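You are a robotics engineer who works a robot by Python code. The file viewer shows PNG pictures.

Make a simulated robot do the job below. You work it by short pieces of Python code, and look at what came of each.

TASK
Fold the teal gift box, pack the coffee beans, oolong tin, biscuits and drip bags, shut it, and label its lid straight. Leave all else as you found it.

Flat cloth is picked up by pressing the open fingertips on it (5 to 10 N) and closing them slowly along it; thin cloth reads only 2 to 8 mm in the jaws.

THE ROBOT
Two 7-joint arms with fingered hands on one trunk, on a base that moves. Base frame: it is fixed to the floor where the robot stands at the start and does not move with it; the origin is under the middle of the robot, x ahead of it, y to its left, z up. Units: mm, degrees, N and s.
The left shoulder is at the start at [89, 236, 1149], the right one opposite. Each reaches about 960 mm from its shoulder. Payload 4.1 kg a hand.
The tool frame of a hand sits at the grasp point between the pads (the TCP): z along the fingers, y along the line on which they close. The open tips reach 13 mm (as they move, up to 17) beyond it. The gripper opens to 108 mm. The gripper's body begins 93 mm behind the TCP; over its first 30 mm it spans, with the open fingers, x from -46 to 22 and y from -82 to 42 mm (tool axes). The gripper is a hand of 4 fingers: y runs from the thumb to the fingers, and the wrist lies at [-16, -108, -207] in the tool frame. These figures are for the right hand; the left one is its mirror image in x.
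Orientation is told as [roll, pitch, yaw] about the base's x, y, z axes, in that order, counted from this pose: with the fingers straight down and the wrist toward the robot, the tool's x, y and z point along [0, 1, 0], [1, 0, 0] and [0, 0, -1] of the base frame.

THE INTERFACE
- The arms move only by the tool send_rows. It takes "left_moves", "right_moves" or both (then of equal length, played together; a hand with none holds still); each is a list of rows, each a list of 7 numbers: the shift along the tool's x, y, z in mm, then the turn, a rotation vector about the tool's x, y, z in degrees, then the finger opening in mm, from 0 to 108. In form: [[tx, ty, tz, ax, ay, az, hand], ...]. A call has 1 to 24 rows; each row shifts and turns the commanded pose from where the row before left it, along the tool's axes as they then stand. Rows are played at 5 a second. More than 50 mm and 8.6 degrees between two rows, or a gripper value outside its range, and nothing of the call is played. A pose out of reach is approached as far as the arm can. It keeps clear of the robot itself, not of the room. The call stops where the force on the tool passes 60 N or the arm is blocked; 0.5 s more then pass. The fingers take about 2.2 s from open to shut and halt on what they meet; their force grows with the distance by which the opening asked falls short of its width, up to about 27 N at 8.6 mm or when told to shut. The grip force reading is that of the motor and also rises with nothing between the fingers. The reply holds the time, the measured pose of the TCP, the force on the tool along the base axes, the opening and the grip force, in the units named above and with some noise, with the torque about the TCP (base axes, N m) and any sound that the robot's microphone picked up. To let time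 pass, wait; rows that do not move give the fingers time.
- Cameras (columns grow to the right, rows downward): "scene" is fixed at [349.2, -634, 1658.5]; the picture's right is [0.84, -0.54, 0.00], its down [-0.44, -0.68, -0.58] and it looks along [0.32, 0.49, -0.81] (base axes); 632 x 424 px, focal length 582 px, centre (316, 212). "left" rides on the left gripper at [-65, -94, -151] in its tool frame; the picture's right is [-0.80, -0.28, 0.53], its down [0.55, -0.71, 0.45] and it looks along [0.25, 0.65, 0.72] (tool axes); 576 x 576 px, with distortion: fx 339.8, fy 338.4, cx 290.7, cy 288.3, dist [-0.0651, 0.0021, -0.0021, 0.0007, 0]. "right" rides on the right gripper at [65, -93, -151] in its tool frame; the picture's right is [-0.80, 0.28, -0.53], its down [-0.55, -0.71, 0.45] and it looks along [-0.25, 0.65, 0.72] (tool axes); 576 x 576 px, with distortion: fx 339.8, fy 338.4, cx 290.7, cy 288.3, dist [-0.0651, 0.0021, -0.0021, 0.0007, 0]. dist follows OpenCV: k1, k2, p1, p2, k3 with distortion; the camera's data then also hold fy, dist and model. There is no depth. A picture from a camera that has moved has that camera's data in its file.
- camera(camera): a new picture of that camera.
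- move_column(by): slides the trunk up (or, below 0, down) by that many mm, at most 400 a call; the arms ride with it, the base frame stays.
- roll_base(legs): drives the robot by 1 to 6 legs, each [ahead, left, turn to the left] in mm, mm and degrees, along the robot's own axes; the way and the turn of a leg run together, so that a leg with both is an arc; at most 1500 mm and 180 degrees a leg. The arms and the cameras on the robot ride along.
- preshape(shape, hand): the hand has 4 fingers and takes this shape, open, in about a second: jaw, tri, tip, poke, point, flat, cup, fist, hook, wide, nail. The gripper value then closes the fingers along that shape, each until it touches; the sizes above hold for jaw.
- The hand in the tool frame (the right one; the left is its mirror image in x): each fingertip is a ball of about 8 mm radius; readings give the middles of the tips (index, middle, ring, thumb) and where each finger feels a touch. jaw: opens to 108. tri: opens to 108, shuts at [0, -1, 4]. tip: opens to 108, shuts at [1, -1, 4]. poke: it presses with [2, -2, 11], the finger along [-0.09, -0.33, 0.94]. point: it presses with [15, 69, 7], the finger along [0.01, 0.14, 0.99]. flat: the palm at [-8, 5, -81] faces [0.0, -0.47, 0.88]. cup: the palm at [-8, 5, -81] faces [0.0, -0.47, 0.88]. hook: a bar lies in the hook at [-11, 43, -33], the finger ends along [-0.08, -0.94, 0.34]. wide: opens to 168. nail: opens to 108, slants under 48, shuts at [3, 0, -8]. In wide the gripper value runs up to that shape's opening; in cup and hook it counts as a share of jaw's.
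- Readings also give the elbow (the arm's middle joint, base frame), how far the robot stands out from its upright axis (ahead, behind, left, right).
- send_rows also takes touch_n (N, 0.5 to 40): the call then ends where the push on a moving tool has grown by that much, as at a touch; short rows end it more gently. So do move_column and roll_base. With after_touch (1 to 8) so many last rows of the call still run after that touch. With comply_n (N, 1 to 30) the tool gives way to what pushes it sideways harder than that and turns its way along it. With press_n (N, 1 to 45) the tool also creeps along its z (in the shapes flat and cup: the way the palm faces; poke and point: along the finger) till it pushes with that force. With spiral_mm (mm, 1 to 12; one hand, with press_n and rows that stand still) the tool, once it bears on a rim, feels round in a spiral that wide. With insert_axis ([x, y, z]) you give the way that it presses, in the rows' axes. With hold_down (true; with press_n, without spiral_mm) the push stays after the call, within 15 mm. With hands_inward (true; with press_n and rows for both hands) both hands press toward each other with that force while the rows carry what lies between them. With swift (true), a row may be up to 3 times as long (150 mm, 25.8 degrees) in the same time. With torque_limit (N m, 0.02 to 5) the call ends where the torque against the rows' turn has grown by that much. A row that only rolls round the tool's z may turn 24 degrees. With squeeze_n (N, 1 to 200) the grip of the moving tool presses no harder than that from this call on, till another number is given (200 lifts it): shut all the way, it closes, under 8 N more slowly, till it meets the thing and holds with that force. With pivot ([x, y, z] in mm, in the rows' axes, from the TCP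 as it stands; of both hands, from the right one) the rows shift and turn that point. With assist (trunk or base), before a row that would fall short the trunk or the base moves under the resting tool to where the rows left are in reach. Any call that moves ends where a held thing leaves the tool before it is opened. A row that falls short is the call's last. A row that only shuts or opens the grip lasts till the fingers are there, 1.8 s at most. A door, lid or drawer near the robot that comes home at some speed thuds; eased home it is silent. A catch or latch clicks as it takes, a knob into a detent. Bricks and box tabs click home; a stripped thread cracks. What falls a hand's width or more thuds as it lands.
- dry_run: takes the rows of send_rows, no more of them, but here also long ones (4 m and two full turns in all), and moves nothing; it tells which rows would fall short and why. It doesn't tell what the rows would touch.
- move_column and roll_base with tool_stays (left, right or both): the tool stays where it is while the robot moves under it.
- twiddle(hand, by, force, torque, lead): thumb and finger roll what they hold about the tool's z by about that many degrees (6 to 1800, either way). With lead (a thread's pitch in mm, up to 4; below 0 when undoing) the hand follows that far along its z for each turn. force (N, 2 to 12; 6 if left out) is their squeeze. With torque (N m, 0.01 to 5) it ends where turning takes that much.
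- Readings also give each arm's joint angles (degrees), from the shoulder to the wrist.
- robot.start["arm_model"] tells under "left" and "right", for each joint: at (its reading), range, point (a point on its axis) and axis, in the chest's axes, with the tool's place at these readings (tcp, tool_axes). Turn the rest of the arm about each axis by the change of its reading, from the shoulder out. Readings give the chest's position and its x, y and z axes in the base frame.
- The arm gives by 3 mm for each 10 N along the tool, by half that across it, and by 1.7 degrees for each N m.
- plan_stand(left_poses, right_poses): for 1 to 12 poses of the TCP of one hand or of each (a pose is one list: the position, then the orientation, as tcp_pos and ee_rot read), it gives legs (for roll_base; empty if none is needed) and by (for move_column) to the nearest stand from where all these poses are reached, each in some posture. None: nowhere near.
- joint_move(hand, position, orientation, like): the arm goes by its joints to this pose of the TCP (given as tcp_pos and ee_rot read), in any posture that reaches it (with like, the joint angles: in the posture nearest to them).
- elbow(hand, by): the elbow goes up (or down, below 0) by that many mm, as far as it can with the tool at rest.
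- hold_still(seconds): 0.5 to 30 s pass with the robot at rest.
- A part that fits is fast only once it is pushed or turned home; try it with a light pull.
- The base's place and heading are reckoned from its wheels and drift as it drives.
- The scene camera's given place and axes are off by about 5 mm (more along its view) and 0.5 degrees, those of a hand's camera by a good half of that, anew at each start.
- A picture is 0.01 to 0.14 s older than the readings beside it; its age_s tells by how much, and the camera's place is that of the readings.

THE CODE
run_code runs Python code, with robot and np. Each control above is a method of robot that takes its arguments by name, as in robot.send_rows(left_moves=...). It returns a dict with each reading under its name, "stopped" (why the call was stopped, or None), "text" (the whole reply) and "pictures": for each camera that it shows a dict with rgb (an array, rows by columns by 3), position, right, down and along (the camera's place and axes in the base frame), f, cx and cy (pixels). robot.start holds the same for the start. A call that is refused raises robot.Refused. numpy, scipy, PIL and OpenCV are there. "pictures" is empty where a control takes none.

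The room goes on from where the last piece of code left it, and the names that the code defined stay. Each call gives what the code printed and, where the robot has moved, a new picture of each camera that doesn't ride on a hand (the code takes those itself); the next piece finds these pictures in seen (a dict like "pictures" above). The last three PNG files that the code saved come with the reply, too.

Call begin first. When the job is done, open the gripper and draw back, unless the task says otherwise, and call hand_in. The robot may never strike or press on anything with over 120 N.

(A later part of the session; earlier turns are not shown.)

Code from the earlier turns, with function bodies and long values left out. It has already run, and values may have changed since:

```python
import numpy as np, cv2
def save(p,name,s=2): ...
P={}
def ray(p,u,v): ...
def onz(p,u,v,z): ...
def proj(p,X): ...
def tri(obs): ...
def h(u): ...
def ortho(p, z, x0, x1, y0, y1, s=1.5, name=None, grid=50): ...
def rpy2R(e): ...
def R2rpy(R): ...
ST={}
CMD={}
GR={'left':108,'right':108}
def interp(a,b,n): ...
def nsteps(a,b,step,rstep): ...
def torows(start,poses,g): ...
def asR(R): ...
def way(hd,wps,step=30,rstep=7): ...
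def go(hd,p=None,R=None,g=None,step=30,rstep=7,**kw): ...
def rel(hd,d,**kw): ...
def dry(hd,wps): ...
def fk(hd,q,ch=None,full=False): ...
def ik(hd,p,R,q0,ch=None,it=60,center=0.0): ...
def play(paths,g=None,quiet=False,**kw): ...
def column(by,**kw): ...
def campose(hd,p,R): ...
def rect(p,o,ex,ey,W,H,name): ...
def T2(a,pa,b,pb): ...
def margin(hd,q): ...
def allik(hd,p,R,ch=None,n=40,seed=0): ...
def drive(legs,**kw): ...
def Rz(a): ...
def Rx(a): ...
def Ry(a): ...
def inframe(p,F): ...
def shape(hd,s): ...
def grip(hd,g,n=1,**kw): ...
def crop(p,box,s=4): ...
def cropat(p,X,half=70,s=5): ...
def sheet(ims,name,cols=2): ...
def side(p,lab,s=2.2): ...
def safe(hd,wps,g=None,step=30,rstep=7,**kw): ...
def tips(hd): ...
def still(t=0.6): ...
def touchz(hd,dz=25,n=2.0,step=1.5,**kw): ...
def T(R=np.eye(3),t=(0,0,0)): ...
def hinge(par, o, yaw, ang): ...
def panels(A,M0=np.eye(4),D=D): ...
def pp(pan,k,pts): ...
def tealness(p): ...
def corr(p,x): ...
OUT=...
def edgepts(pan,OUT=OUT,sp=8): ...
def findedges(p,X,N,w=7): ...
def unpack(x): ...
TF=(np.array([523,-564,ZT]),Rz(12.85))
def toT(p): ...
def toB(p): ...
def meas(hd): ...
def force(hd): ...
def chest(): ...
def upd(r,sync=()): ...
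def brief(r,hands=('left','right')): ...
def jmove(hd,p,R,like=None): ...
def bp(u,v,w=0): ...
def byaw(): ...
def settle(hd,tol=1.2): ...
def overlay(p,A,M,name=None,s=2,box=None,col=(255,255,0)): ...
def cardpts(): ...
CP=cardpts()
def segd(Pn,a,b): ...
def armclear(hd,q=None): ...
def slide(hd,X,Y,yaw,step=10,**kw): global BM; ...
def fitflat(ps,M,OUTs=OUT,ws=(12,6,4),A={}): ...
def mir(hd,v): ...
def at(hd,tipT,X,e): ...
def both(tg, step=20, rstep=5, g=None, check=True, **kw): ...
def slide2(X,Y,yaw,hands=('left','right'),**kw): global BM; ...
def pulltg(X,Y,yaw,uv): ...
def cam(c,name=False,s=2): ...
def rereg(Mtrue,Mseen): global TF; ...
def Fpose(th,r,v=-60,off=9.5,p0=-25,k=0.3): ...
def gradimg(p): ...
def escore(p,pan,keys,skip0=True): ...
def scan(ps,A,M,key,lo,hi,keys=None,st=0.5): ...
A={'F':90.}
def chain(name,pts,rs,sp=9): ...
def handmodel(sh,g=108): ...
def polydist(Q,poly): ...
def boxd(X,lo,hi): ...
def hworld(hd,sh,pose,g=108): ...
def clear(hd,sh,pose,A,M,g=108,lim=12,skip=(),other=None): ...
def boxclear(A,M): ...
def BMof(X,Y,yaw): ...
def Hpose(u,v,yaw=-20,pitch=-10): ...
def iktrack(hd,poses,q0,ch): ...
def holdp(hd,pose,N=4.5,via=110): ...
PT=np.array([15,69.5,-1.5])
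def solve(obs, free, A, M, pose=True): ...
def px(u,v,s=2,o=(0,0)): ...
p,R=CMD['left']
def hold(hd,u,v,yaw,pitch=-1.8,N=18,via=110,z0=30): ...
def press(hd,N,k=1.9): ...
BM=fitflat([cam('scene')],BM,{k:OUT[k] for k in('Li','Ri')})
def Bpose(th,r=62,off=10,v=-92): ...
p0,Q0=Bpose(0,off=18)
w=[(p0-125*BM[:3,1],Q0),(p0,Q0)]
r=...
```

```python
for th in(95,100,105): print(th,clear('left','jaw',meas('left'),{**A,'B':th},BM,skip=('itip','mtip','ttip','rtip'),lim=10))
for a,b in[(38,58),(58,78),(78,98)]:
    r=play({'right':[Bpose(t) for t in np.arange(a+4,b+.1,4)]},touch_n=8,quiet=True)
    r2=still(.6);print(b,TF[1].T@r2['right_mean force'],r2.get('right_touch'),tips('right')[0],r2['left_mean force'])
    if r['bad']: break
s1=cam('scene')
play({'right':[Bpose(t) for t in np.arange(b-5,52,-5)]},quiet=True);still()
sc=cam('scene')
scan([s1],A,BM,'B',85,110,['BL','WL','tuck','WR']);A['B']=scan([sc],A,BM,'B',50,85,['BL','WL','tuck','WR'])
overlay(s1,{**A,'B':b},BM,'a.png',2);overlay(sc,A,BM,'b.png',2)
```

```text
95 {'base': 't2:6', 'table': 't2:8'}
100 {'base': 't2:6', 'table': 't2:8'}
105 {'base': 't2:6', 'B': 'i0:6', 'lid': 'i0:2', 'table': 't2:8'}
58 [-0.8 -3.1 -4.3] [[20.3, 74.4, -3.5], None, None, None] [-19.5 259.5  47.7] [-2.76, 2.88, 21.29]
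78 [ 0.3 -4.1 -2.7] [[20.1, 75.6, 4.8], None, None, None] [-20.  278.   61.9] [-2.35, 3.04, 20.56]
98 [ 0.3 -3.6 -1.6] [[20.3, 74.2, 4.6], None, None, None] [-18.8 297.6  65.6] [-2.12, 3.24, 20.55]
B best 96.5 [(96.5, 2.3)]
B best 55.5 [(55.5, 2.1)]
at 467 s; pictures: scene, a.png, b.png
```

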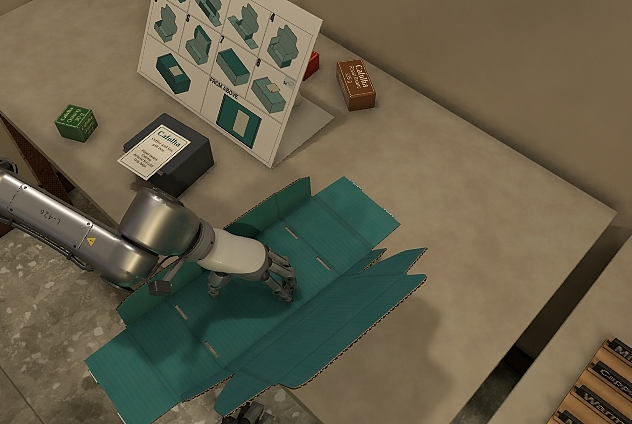

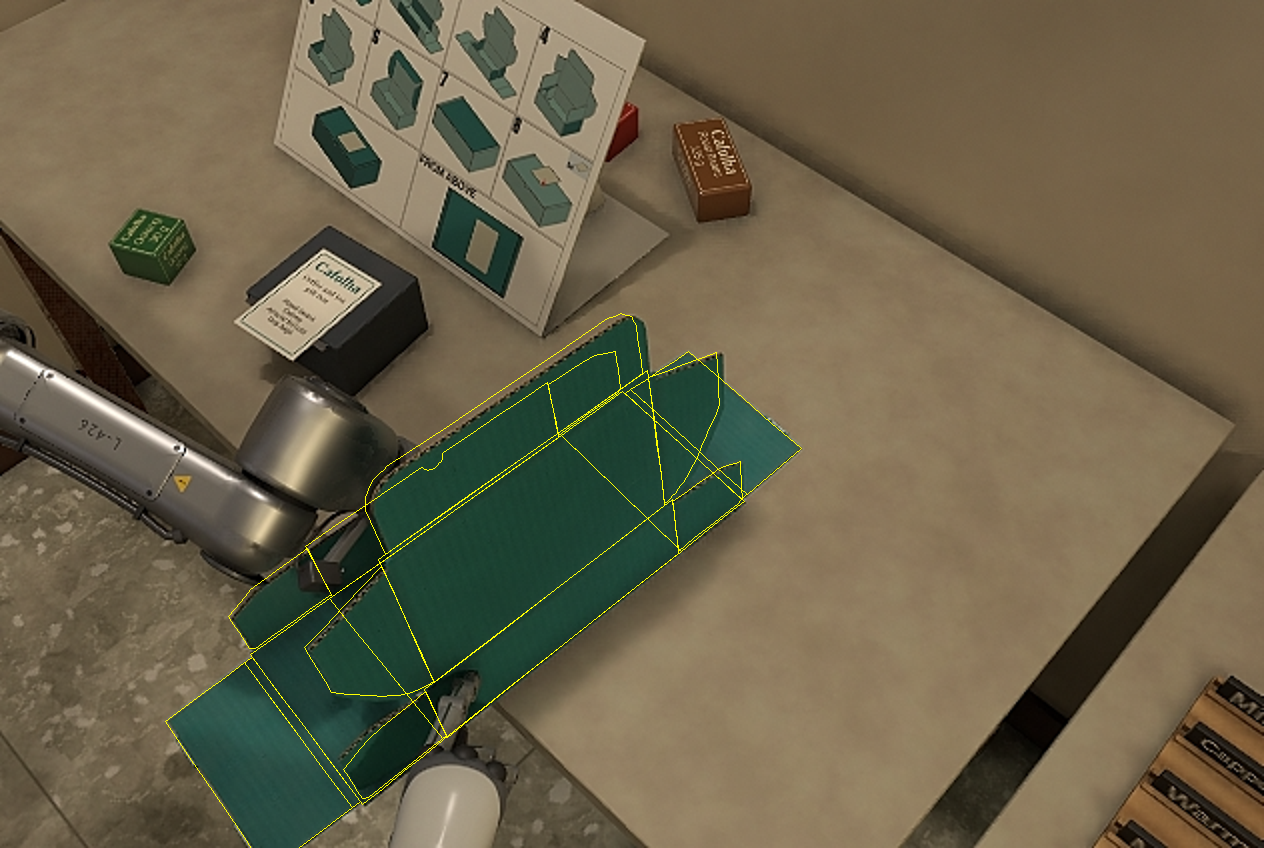

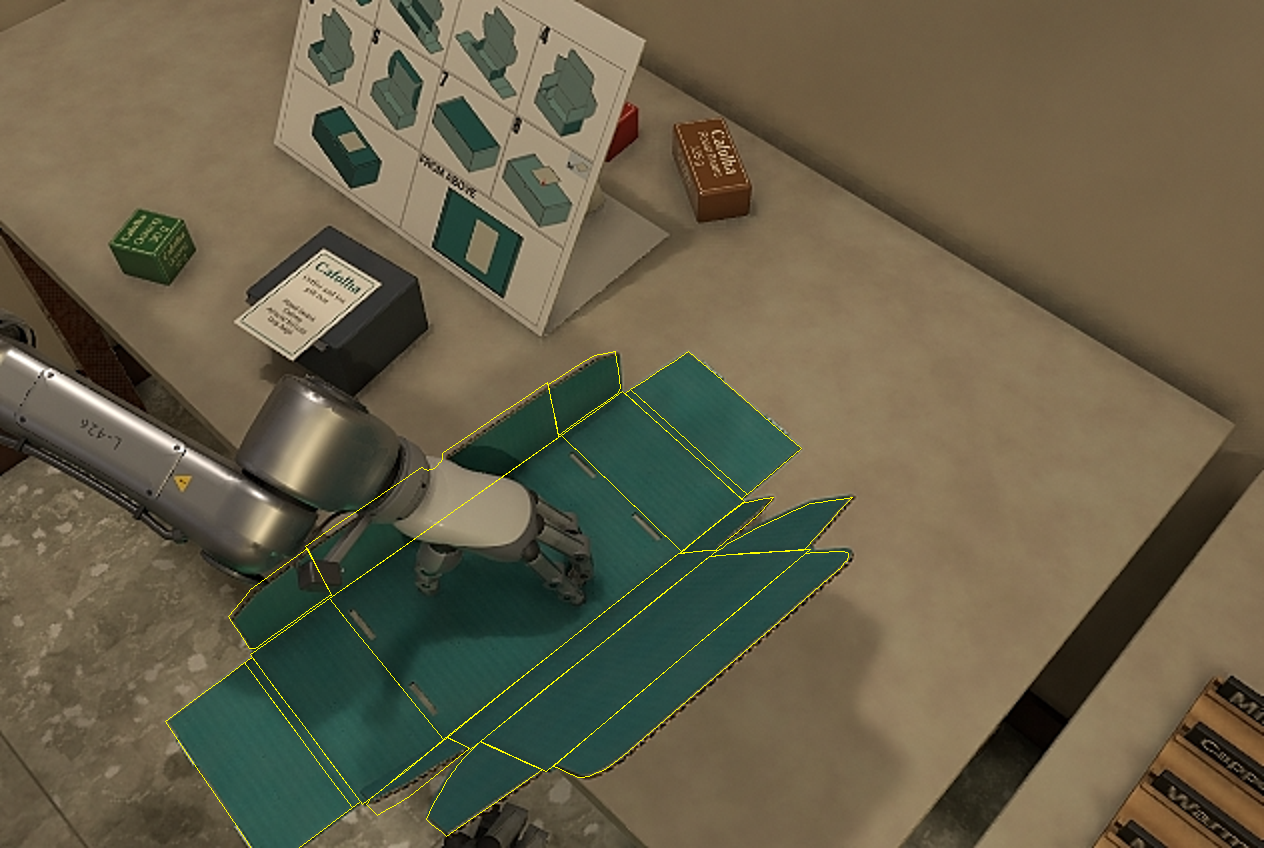

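```python
for Hh in [(-28,-62,-3,-14),(-30,-62,0,-18),(-28,-60,-8,-16),(-34,-62,4,-16)]:
    ps=Hpose(*Hh)
    print(Hh,bp(*Hh[:2])[0],[clear('left','point',ps,{**A,'B':th},BM,skip=('itip','i2'),lim=8,other=hworld('right','point',Bpose(th,v=-62))) for th in(128,135)])
for th in(50,55,60,90,120,135): print(th,clear('right','point',Bpose(th,v=-62),{**A,'B':max(th,56)},BM,skip=('itip',),lim=10))
print(boxclear({**A,'B':135},BM), min(np.linalg.norm(CP-x,axis=1).min() for x in pp(panels({**A,'B':135},BM),'tuck',[(68,109),(68,-109)])))
```

```text
(-28, -62, -3, -14) 21.965786135250127 [{'base': 't2:5', 'F': 'palm0:-1', 'FR': 'r2:1', 'R': 't2:5'}, {'base': 't2:5', 'F': 'palm0:-1', 'FR': 'r2:1', 'R': 't2:5', 'WR': 'palm1:1'}]
(-30, -62, 0, -18) 22.140927856959905 [{'base': 't2:0', 'F': 'palm0:-0', 'FR': 'palm0:-2', 'R': 't2:0'}, {'base': 't2:0', 'F': 'palm0:-0', 'FR': 'palm0:-2', 'R': 't2:0', 'WR': 'palm1:5'}]
(-28, -60, -8, -16) 23.958102720865107 [{'base': 't2:3', 'F': 'palm0:-5', 'FR': 'r2:-6', 'R': 't2:3'}, {'base': 't2:3', 'F': 'palm0:-5', 'FR': 'r2:-6', 'R': 't2:3'}]
(-34, -62, 4, -16) 22.491211300379476 [{'base': 't2:3', 'F': 'palm0:2', 'FR': 'palm0:1', 'R': 't2:3'}, {'base': 't2:3', 'F': 'palm0:2', 'FR': 'palm0:1', 'R': 't2:3', 'WR': 'palm1:-1'}]
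50 {}
55 {'B': 'i2:9'}
60 {'B': 'i2:7'}
90 {'B': 'i2:8'}
120 {'B': 'i2:8'}
135 {'B': 'i2:8'}
{'tray': 381, 'disp': 146, 'cfoot': 100} 176.69322037361624
at 467 s; pictures: none, as the robot has not moved
```

```python
go('right',*Bpose(50),quiet=True);go('right',*Bpose(50,v=-62),step=10,quiet=True)
rel('left',[0,0,12],step=3,quiet=True);rel('left',[0,0,110],quiet=True)
shape('left','point');still(1);print(ST['left_fingertips'][0])
ps=Hpose(-24,-62,3,-14);print(clear('left','point',ps,A,BM,skip=('itip','i2'),lim=15))
holdp('left',ps,5,via=120);press('left',14,1.2);print(ST['left_fingertips'][0])
BM=fitflat([cam('scene')],BM,{k:OUT[k] for k in('Li','Ri')})
overlay(P['scene'],A,BM,'a.png',2)
```

```text
left point [[-14.8, 66.8, 2.5], [10.8, -8.9, -54.3], [27.0, -10.7, -65.1], [-10.9, 36.2, -29.2]] 0.0
[-14.1, 63.1, 3.1]
{'base': 't2:5', 'F': 'palm0:8', 'FR': 'palm0:8', 'R': 't2:5'}
t=481.2 stop=stopped in row 8 (left hand): the force on the tool changed by as much
  left p=[-45.9 420.   -5.1] r=[  0.4 -14.2  -1.8] F=[0.7 0.  0.2] w=104.0 gf=0.1 q=[ 18  35 -75 111 -26 -74  88]
t=482.4 stop=
  left p=[-43.6 418.1  -8.2] r=[  0.2 -14.5  -1.8] F=[-1.4  1.4  3.2] w=0.0 gf=0.1 q=[ 18  35 -75 110 -26 -74  89]
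  > left_mean force: [-0.74, 0.53, 2.12]
  > left_touch: [[-14.7, 67.1, 5.6], -, -, -]
  > right_mean force: [0.28, -0.17, 0.08]
[ 22.2 401.1   8.6]
t=485.6 stop=
  left p=[-43.6 419.5 -12.1] r=[ -0.3 -15.7  -2.1] F=[-2.5  2.3 13. ] w=0.0 gf=0.0 q=[ 18  35 -75 108 -29 -71  90]
  > left_mean force: [-2.15, 1.54, 12.43]
  > left_touch: [[-15.1, 67.8, 3.5], -, -, -]
  > right_mean force: [0.02, -0.28, -0.07]
[-15.5, 68.1, -0.5]
fit [ 83.  372.5 -95. ] [26] 0.27
at 486 s; pictures: scene, a.png
```

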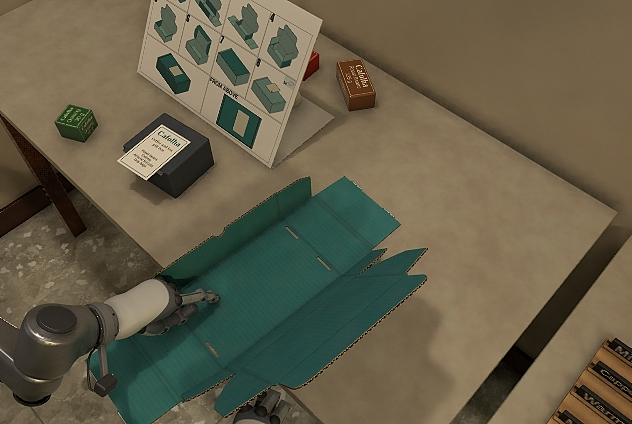

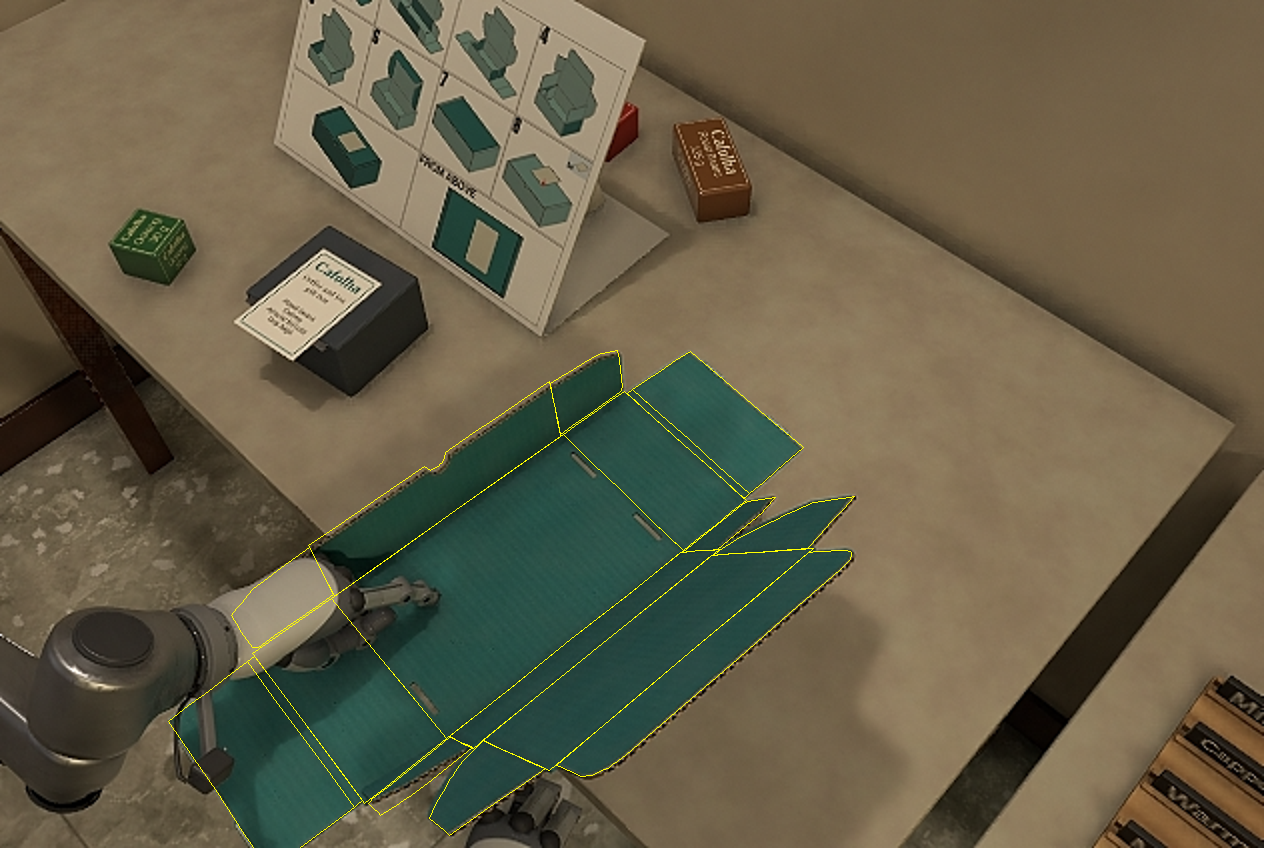

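```python
r=dry('right',[Bpose(t,v=-62) for t in range(55,136,10)])
ims=[]
if 'every row' in r['text']:
  for a,b in[(54,94),(94,114),(114,134)]:
    r=play({'right':[Bpose(t,v=-62) for t in np.arange(a+4,b+.1,4)]},touch_n=7,quiet=True)
    r2=still(.6);print(b,TF[1].T@r2['right_mean force'],r2.get('right_touch'),tips('right')[0],r2['left_mean force'],r2.get('left_touch'))
    s1=cam('scene');ims.append(overlay(s1,{**A,'B':b-2},BM,None,2.5,(60,100,460,424)))
    M2=fitflat([s1],BM,{k:OUT[k] for k in('Li','Ri')},ws=(6,4)) if b<130 else BM
    if r['bad'] or abs(np.degrees(np.arctan2(M2[1,0],M2[0,0]))-byaw())>3: break
  still(1.5)
  play({'right':[Bpose(t,v=-62) for t in np.arange(b-5,72,-5)]},quiet=True);still()
  sc=cam('scene');scan([s1],A,BM,'B',110,140,['BL','WL','tuck','WR']);A['B']=scan([sc],A,BM,'B',70,110,['BL','WL','tuck','WR'])
  ims.append(overlay(sc,A,BM,None,2.5,(60,100,460,424)));sheet(ims,'a.png')
```

```text
every row is in reach
right fingertips at the last pose, as now bent (base frame): [[463.0, -235.0, 834.0], [414.0, -316.0, 865.0], [421.0, -331.0, 870.0], [436.0, -266.0, 850.0]]
94 [-0.4 -2.4 -0.7] [[20.8, 76.3, 4.8], None, None, None] [ 14.  291.   66.9] [0.57, 1.88, 13.71] [[-15.5, 66.4, 4.3], None, None, None]
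fit [ 82.2 372.5 -95. ] [18] 0.15
114 [ 0.7 -2.8  1.2] [[19.9, 73.0, 6.0], None, None, None] [ 14.4 311.6  63.1] [1.16, 1.98, 14.13] [[-15.2, 65.6, 3.8], None, None, None]
fit [ 82.2 372.1 -94.9] [17] 0.22
134 [-0.7 -3.9  1.3] [[21.4, 74.1, 5.0], None, None, None] [ 15.5 333.   58. ] [0.28, 1.76, 14.56] [[-15.5, 66.4, 5.2], None, None, None]
B best 131.5 [(131.5, 2.2)]
B best 97.0 [(97.0, 2.6)]
at 498 s; pictures: scene, a.png
```

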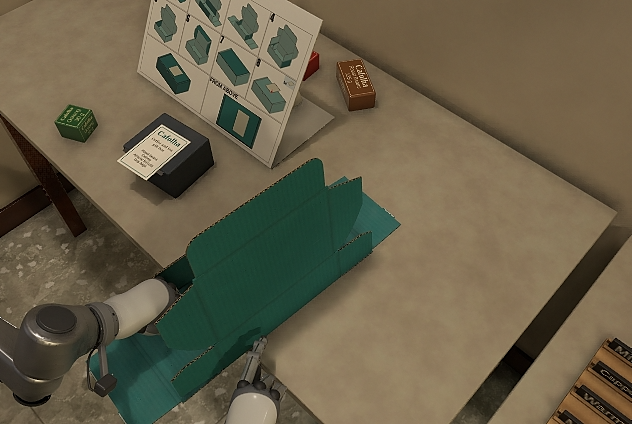

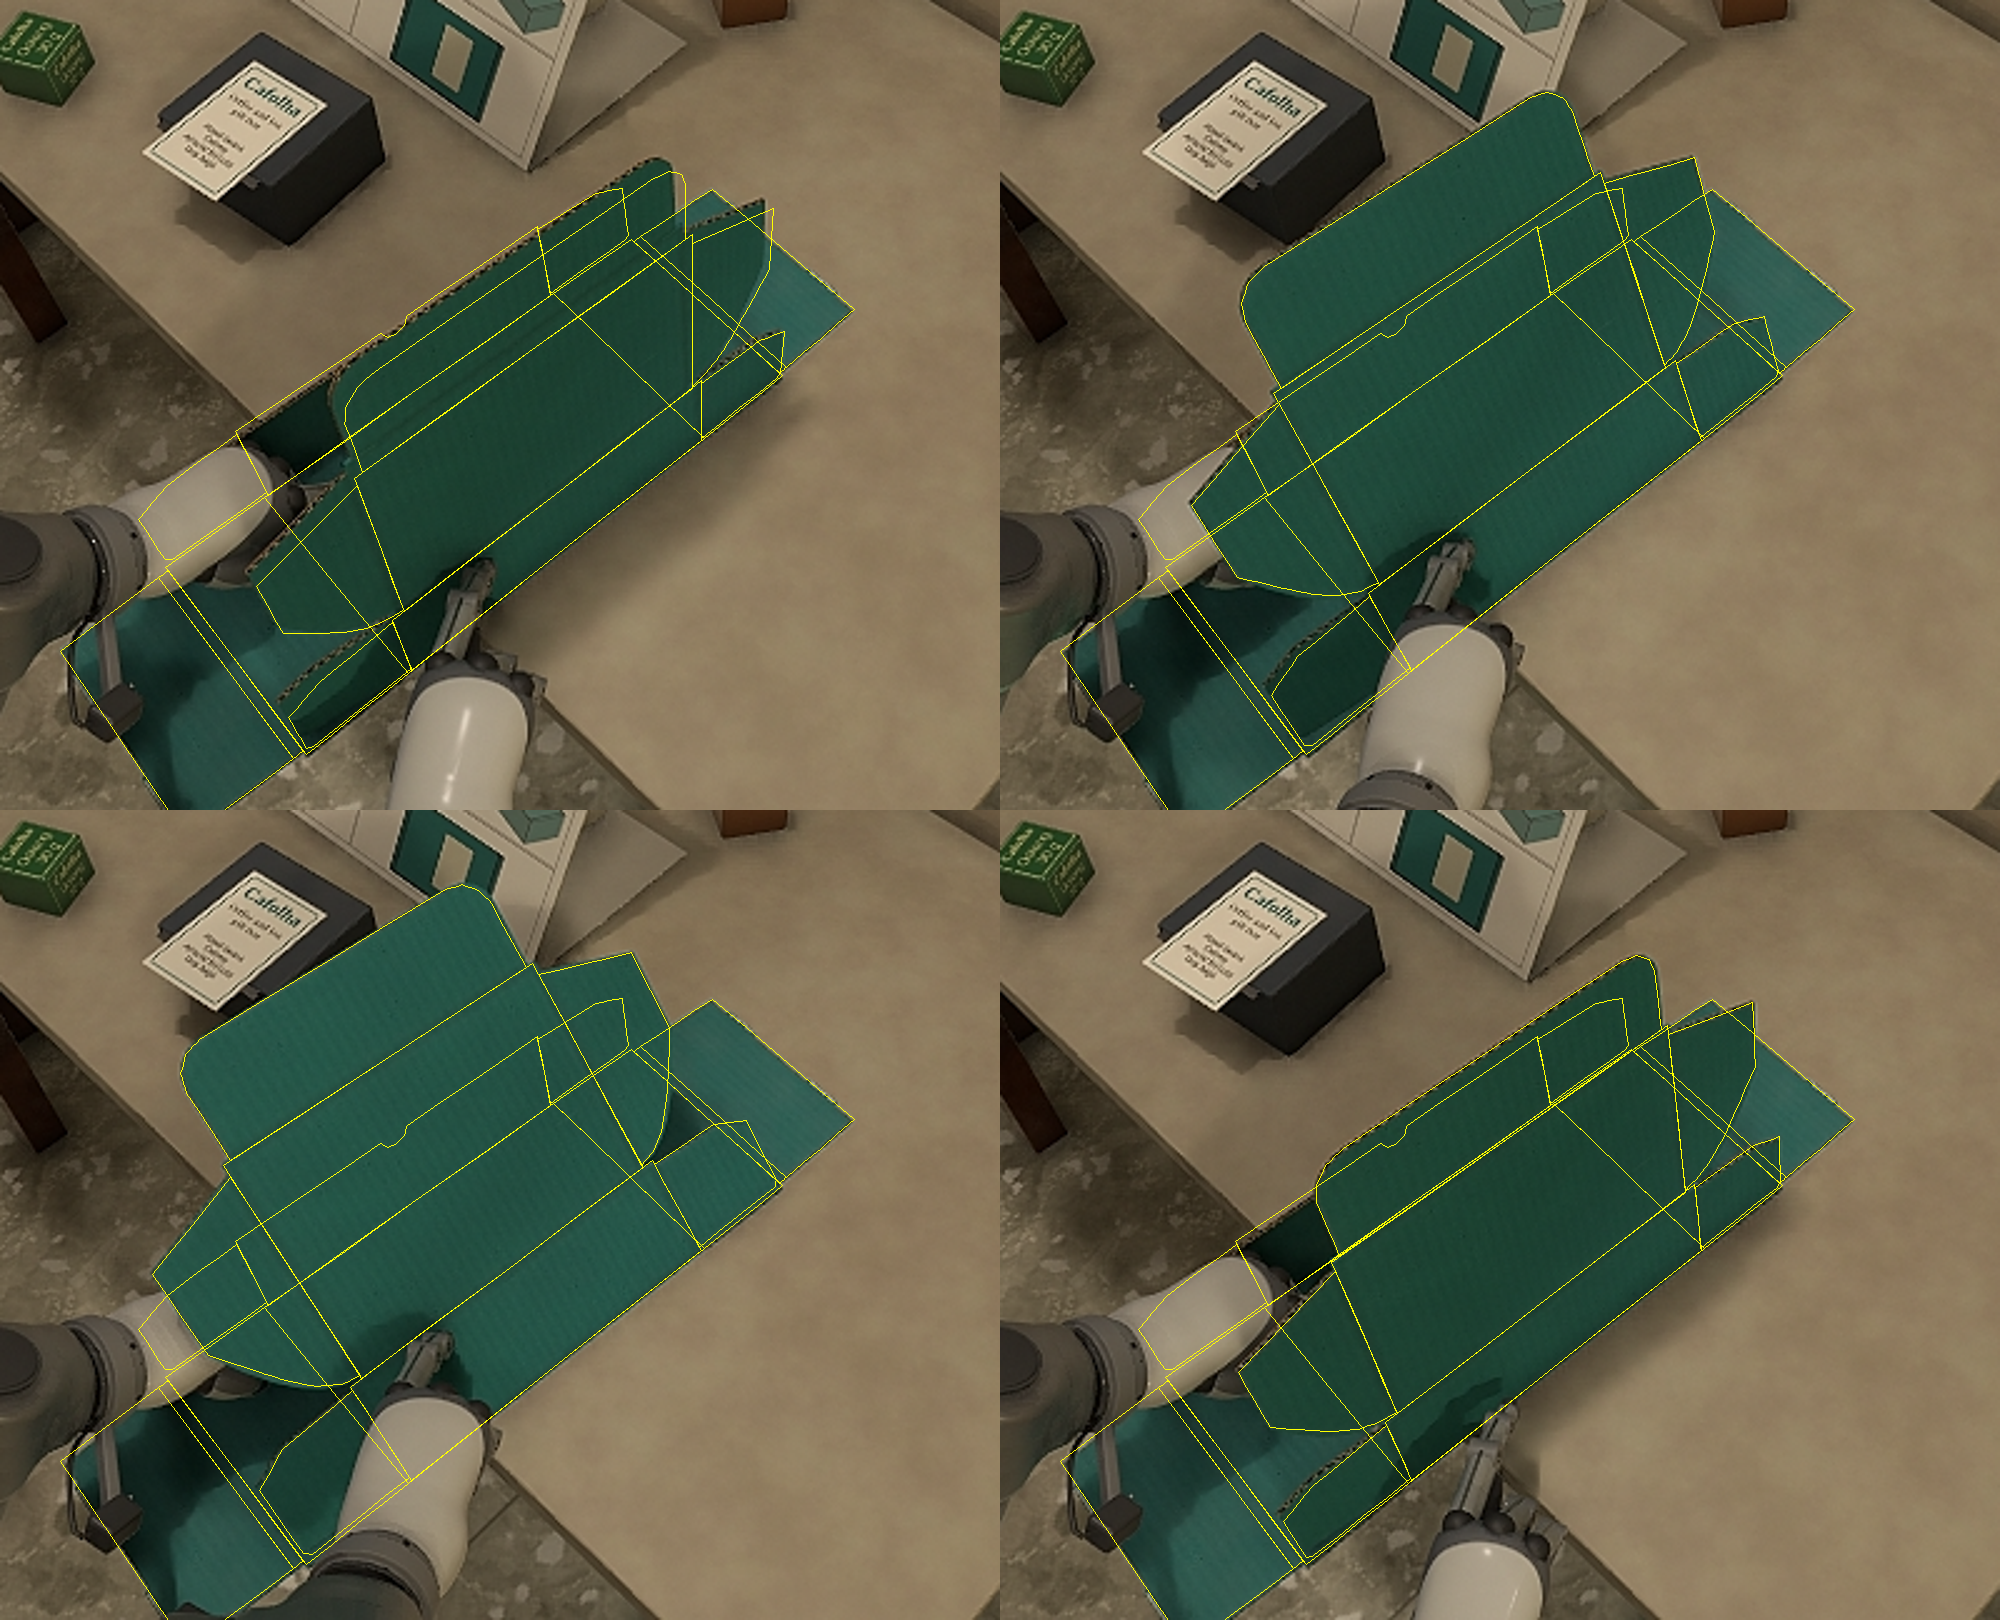

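```python
for k in range(3):
    still(15);sc=cam('scene');scan([sc],A,BM,'B',70,110,['BL','WL','tuck','WR'])
```

```text
B best 97.0 [(97.0, 2.6)]
B best 97.0 [(97.0, 2.6)]
B best 97.0 [(97.0, 2.6)]
at 543 s; pictures: scene
```

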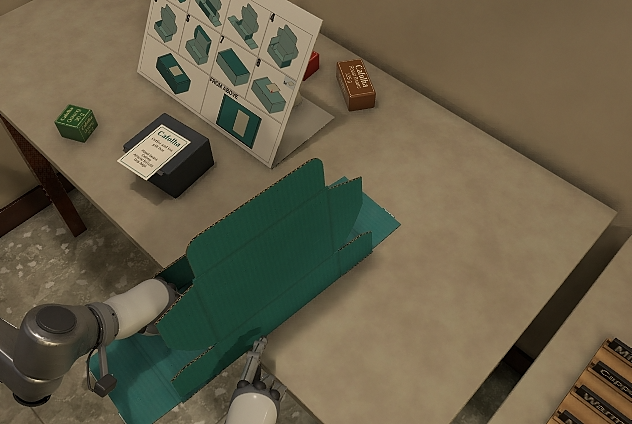

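```python
A.update(B=97.,BR=6.,F=85.)
SH={'left':'point','right':'point'}
_shape=shape
def shape(hd,s):
    r=_shape(hd,s);SH[hd]=s;return r
oth=lambda hd:'left' if hd=='right' else 'right'
def chk(hd,poses,A_=None,lim=8,skip=(),g=None,opose=None,M=None):
    o=oth(hd);ow=hworld(o,SH[o],opose or meas(o),GR[o]);best={}
    for i,ps in enumerate(poses):
        Ai=A if A_ is None else (A_[i] if isinstance(A_,list) else A_)
        gi=GR[hd] if g is None else (g[i] if hasattr(g,'__len__') else g)
        for k,v in clear(hd,SH[hd],ps,Ai,BM if M is None else M,gi,lim,skip,ow).items():
            d=float(v.split(':')[1])
            if k not in best or d<best[k][0]: best[k]=(d,v.split(':')[0],i)
    return best
def mv(hd,wps,lim=8,skip=(),allow=None,**kw):
    b=chk(hd,way(hd,wps,10,4),lim=lim,skip=skip)
    bad={k:v for k,v in b.items() if allow is None or v[0]<allow}
    if bad: print('CLOSE, not moved',hd,b);return None
    kw.setdefault('quiet',True);return safe(hd,wps,**kw)
def Ppose(hd,u,v,w,yaw,pitch,roll=0): return at(hd,PT,bp(u,v,w),[roll,pitch,byaw()+yaw])
def Fpose2(th,r=62,off=10,v=-62):
    a=np.radians(th); u=-81-r*np.cos(a)-off*np.sin(a); w=1.8+r*np.sin(a)-(off+1)*np.cos(a)
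    return Ppose('left',u,v,w,90-np.interp(th,[60,90,128],[35,40,42]),np.interp(th,[60,90,128],[-45,-35,-20]))
HR=Ppose('right',14,-62,11,90,-8)
print(chk('right',[HR],{**A,'F':129},skip=('itip','i2'),opose=Fpose2(130),lim=15))
ths=[78,90,100,110,120,131]
print(chk('left',[Fpose2(t) for t in ths],[{**A,'F':max(85,t-2)} for t in ths],skip=('itip','i2'),opose=HR,lim=15))
```

```text
{'base': (11.0, 't2', 0), 'B': (4.0, 'r0', 0), 'BR': (7.0, 'rtip', 0), 'R': (11.0, 't2', 0), 'lid': (-7.0, 'palm0', 0), 'WR': (-12.0, 'palm0', 0)}
{'F': (13.0, 'i1', 1)}
at 543 s; pictures: none, as the robot has not moved
```

```python
for u,yw,pt in [(2,82,-10),(4,80,-12),(0,84,-14),(6,76,-12)]:
    HR=Ppose('right',u,-62,11,yw,pt)
    print(u,yw,pt,chk('right',[HR],{**A,'F':129},skip=('itip','i2'),opose=Fpose2(130),lim=15),chk('left',[Fpose2(t) for t in ths],skip=('i',),opose=HR,lim=15).get('other'))
```

```text
2 82 -10 {'base': (9.0, 't2', 0), 'R': (9.0, 't2', 0), 'WR': (12.0, 'palm0', 0)} None
4 80 -12 {'base': (7.0, 't2', 0), 'R': (7.0, 't2', 0), 'WR': (13.0, 'palm0', 0)} None
0 84 -14 {'base': (5.0, 't2', 0), 'R': (5.0, 't2', 0), 'WR': (13.0, 'palm0', 0)} None
6 76 -12 {'base': (7.0, 't2', 0), 'FR': (13.0, 't0', 0), 'R': (7.0, 't2', 0), 'other': (14.0, 'cam', 0)} (13.0, 'cam', 5)
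at 543 s; pictures: none, as the robot has not moved
```

```python
vv=BM[:3,1].copy();uu=BM[:3,0].copy();zz=np.array([0,0,1.])
rel('left',[0,0,14],step=3,quiet=True);rel('left',[0,0,10],quiet=True);still();CMD['left']=meas('left')
p=CMD['left'][0]
r=mv('left',[(p+zz*70-vv*30,None),Ppose('left',-170,-80,130,55,-35)],allow=3)
p=CMD['right'][0];HR=Ppose('right',3,-62,11,81,-10)
if r: r=mv('right',[(p-vv*170+uu*10+zz*20,None),Ppose('right',20,-240,80,90,-15),(HR[0]-vv*70+zz*30,HR[1]),(HR[0]+zz*25,HR[1])],allow=5)
if r:
    holdp('right',HR,4,via=20);press('right',14,1.2)
    BM=fitflat([cam('scene')],BM,{k:OUT[k] for k in('Li','Ri')})
    r=mv('left',[Fpose2(72)],allow=5);settle('left')
overlay(cam('scene'),A,BM,'a.png',2)
```

```text
NOT MOVED right right hand would fall short: row 2 (row 2: the arm would meet the robot's body; short by 43.0 mm and 13.0 degrees; another posture of the arm reaches the last pose; with assist the robot looks for a place from which the rows are in reach)
at 549 s; pictures: scene, a.png
```

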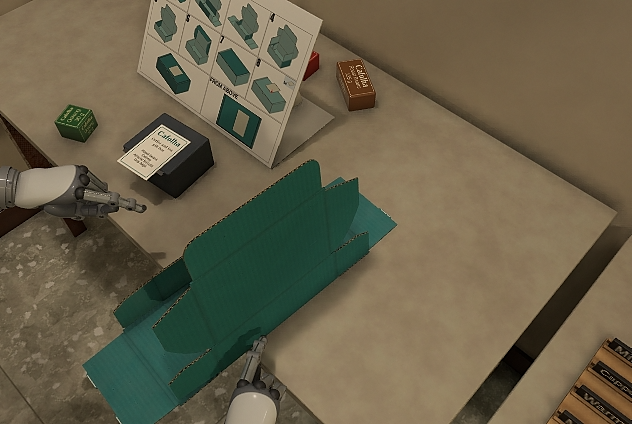

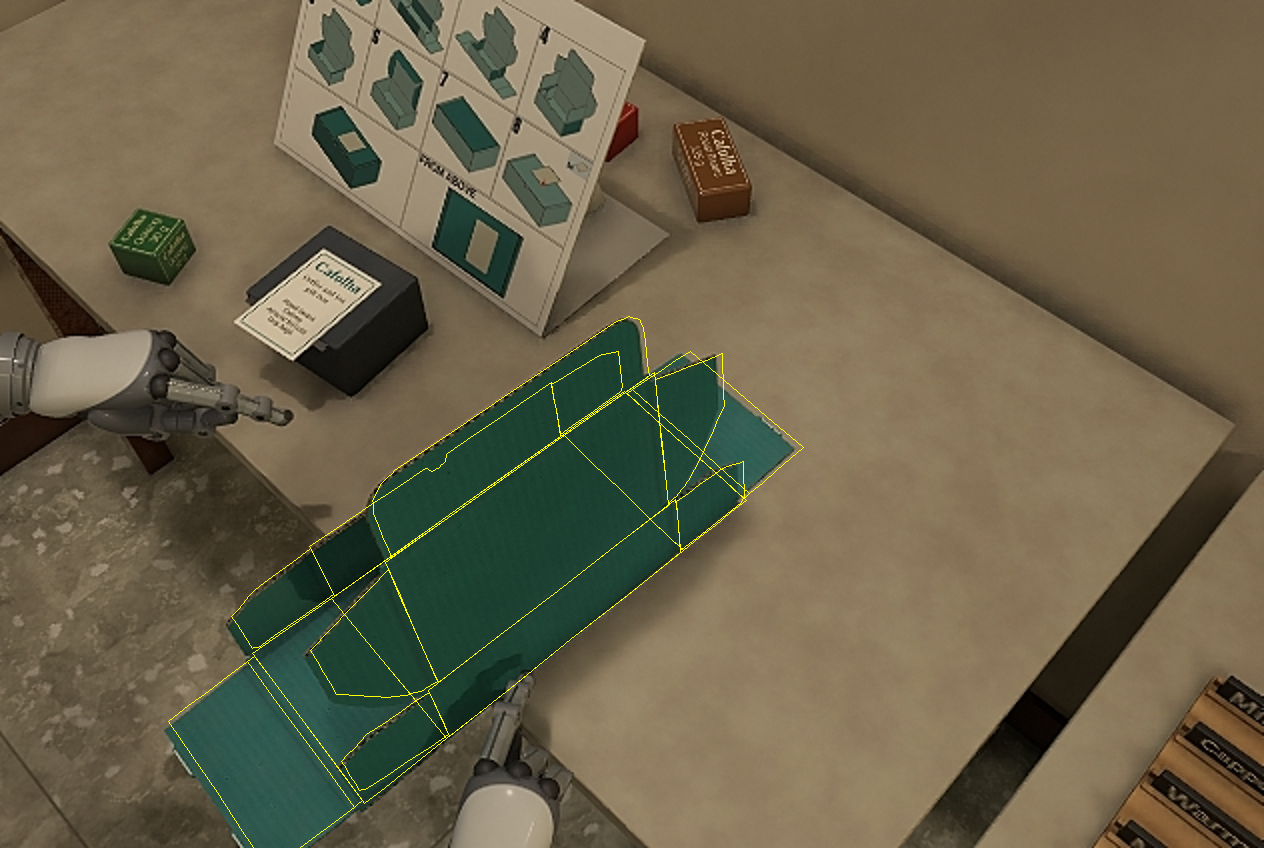

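```python
drive([[-130,0,0]])
OS={k:OUT[k] for k in('Li','Ri')}
BM=fitflat([cam('scene')],BMof(77,371,-95),OS)
safe('left',[([-20,560,240],[0,5,-45])],quiet=True);still()
Ml=fitflat([cam('left')],BM,OS)
overlay(P['scene'],A,BM,'a.png',2);overlay(P['left'],A,BM,'b.png',1.5)
```

```text
t=550.9 stop=
  left p=[-143.9  597.9   88.5] r=[  0.2 -35.2 -40.1] F=[-0.2  0.2 -0.1] w=0.0 gf=0.0 q=[ -9  48 -19 101 -59  20  95]
  right p=[-153.   235.4   11.8] r=[  0.1 -42.   27.6] F=[ 0.1 -0.4  0.9] w=103.8 gf=0.1 q=[-14  13 -32 105  -3  -8   8]
[-190.1, -386.3, 12.2] [-187.7, -388.2, 1288.5]
fit [ 76.9 373.2 -94.1] [27] 0.33
fit [ 77.2 376.9 -94.4] [10] 0.05
at 554 s; pictures: scene, a.png, b.png
```

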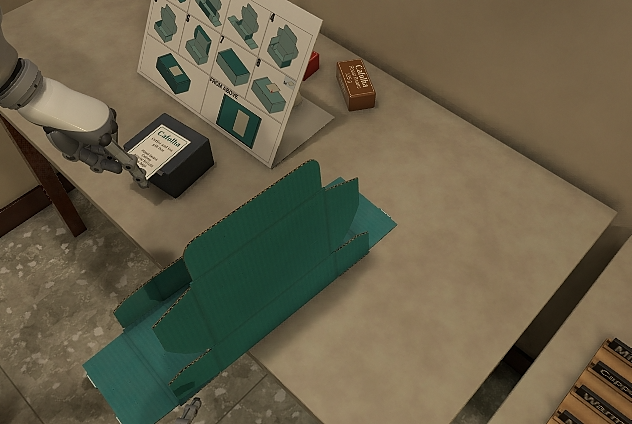

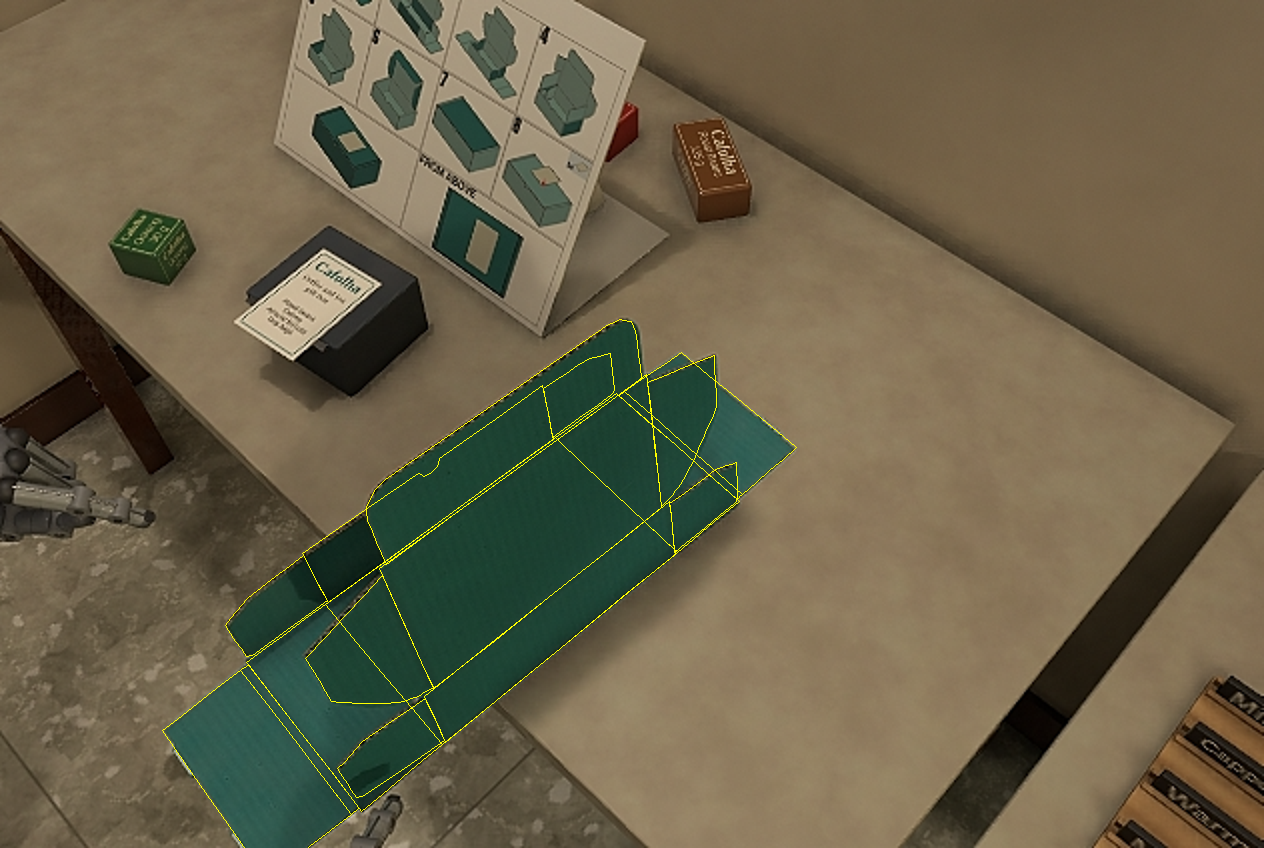

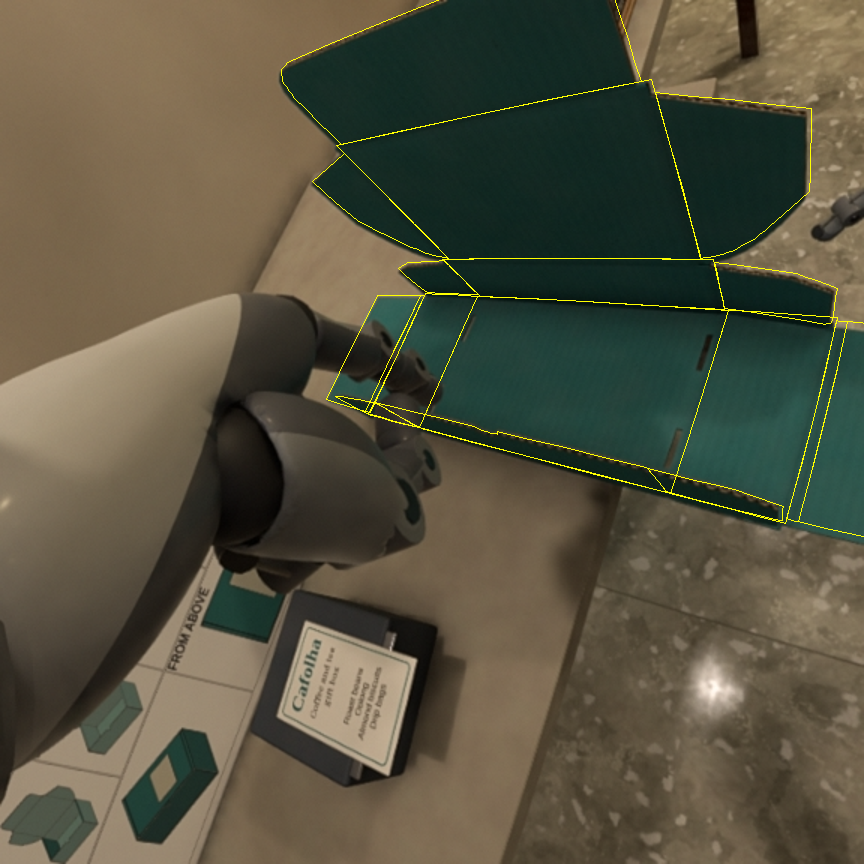

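```python
rereg(BM,T(BM[:3,:3],BM[:3,3]+[0.3,2.5,0]))
vv=BM[:3,1].copy();uu=BM[:3,0].copy()
p=CMD['right'][0];HR=Ppose('right',3,-56,11,81,-10)
r=mv('right',[(p-vv*45+uu*10+zz*20,None),Ppose('right',20,-240,80,90,-15),(HR[0]-vv*70+zz*30,HR[1]),(HR[0]+zz*25,HR[1])],allow=5)
if r:
    holdp('right',HR,4,via=20);press('right',14,1.2)
    BM=fitflat([cam('scene')],BM,OS)
    r=mv('left',[Ppose('left',-170,-70,130,55,-35),Fpose2(70,v=-56)],allow=5);settle('left')
overlay(cam('scene'),A,BM,'a.png',2)
```

```text
shift [0.3 2.5] 2.5433783914739396e-16
t=564.3 stop=stopped in row 13 (right hand): the force on the tool changed by as mu
  right p=[-51.1 374.7  -3.1] r=[  0.1 -10.3 -13.1] F=[-0.8 -0.3  2.3] w=0.2 gf=0.0 q=[ 26  -1 -55  75 -26 -77  79]
  > right_touch: [[15.4, 67.1, 5.7], -, -, -]
t=565.6 stop=
  right p=[-49.7 374.1  -5.3] r=[  0.3 -10.7 -13.1] F=[-0.3  0.4  5.9] w=0.2 gf=0.1 q=[ 26  -1 -56  75 -27 -76  79]
  > left_mean force: [-0.36, 0.07, -0.04]
  > right_mean force: [-1.57, -0.58, 5.59]
  > right_touch: [[14.4, 67.3, 5.1], -, -, -]
[ 18.2 373.3   8.6]
t=568.5 stop=
  right p=[-50.  375.1  -7.8] r=[  0.8 -12.  -13.6] F=[-1.4  0.4 13.3] w=103.6 gf=0.1 q=[ 25  -1 -56  74 -28 -75  81]
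  > left_mean force: [-0.36, -0.04, 0.14]
  > right_mean force: [-1.59, -0.19, 13.91]
  > right_touch: [[14.9, 67.6, 4.4], -, -, -]
fit [ 76.  368.  -92.9] [15] 0.17
at 571 s; pictures: scene, a.png
```

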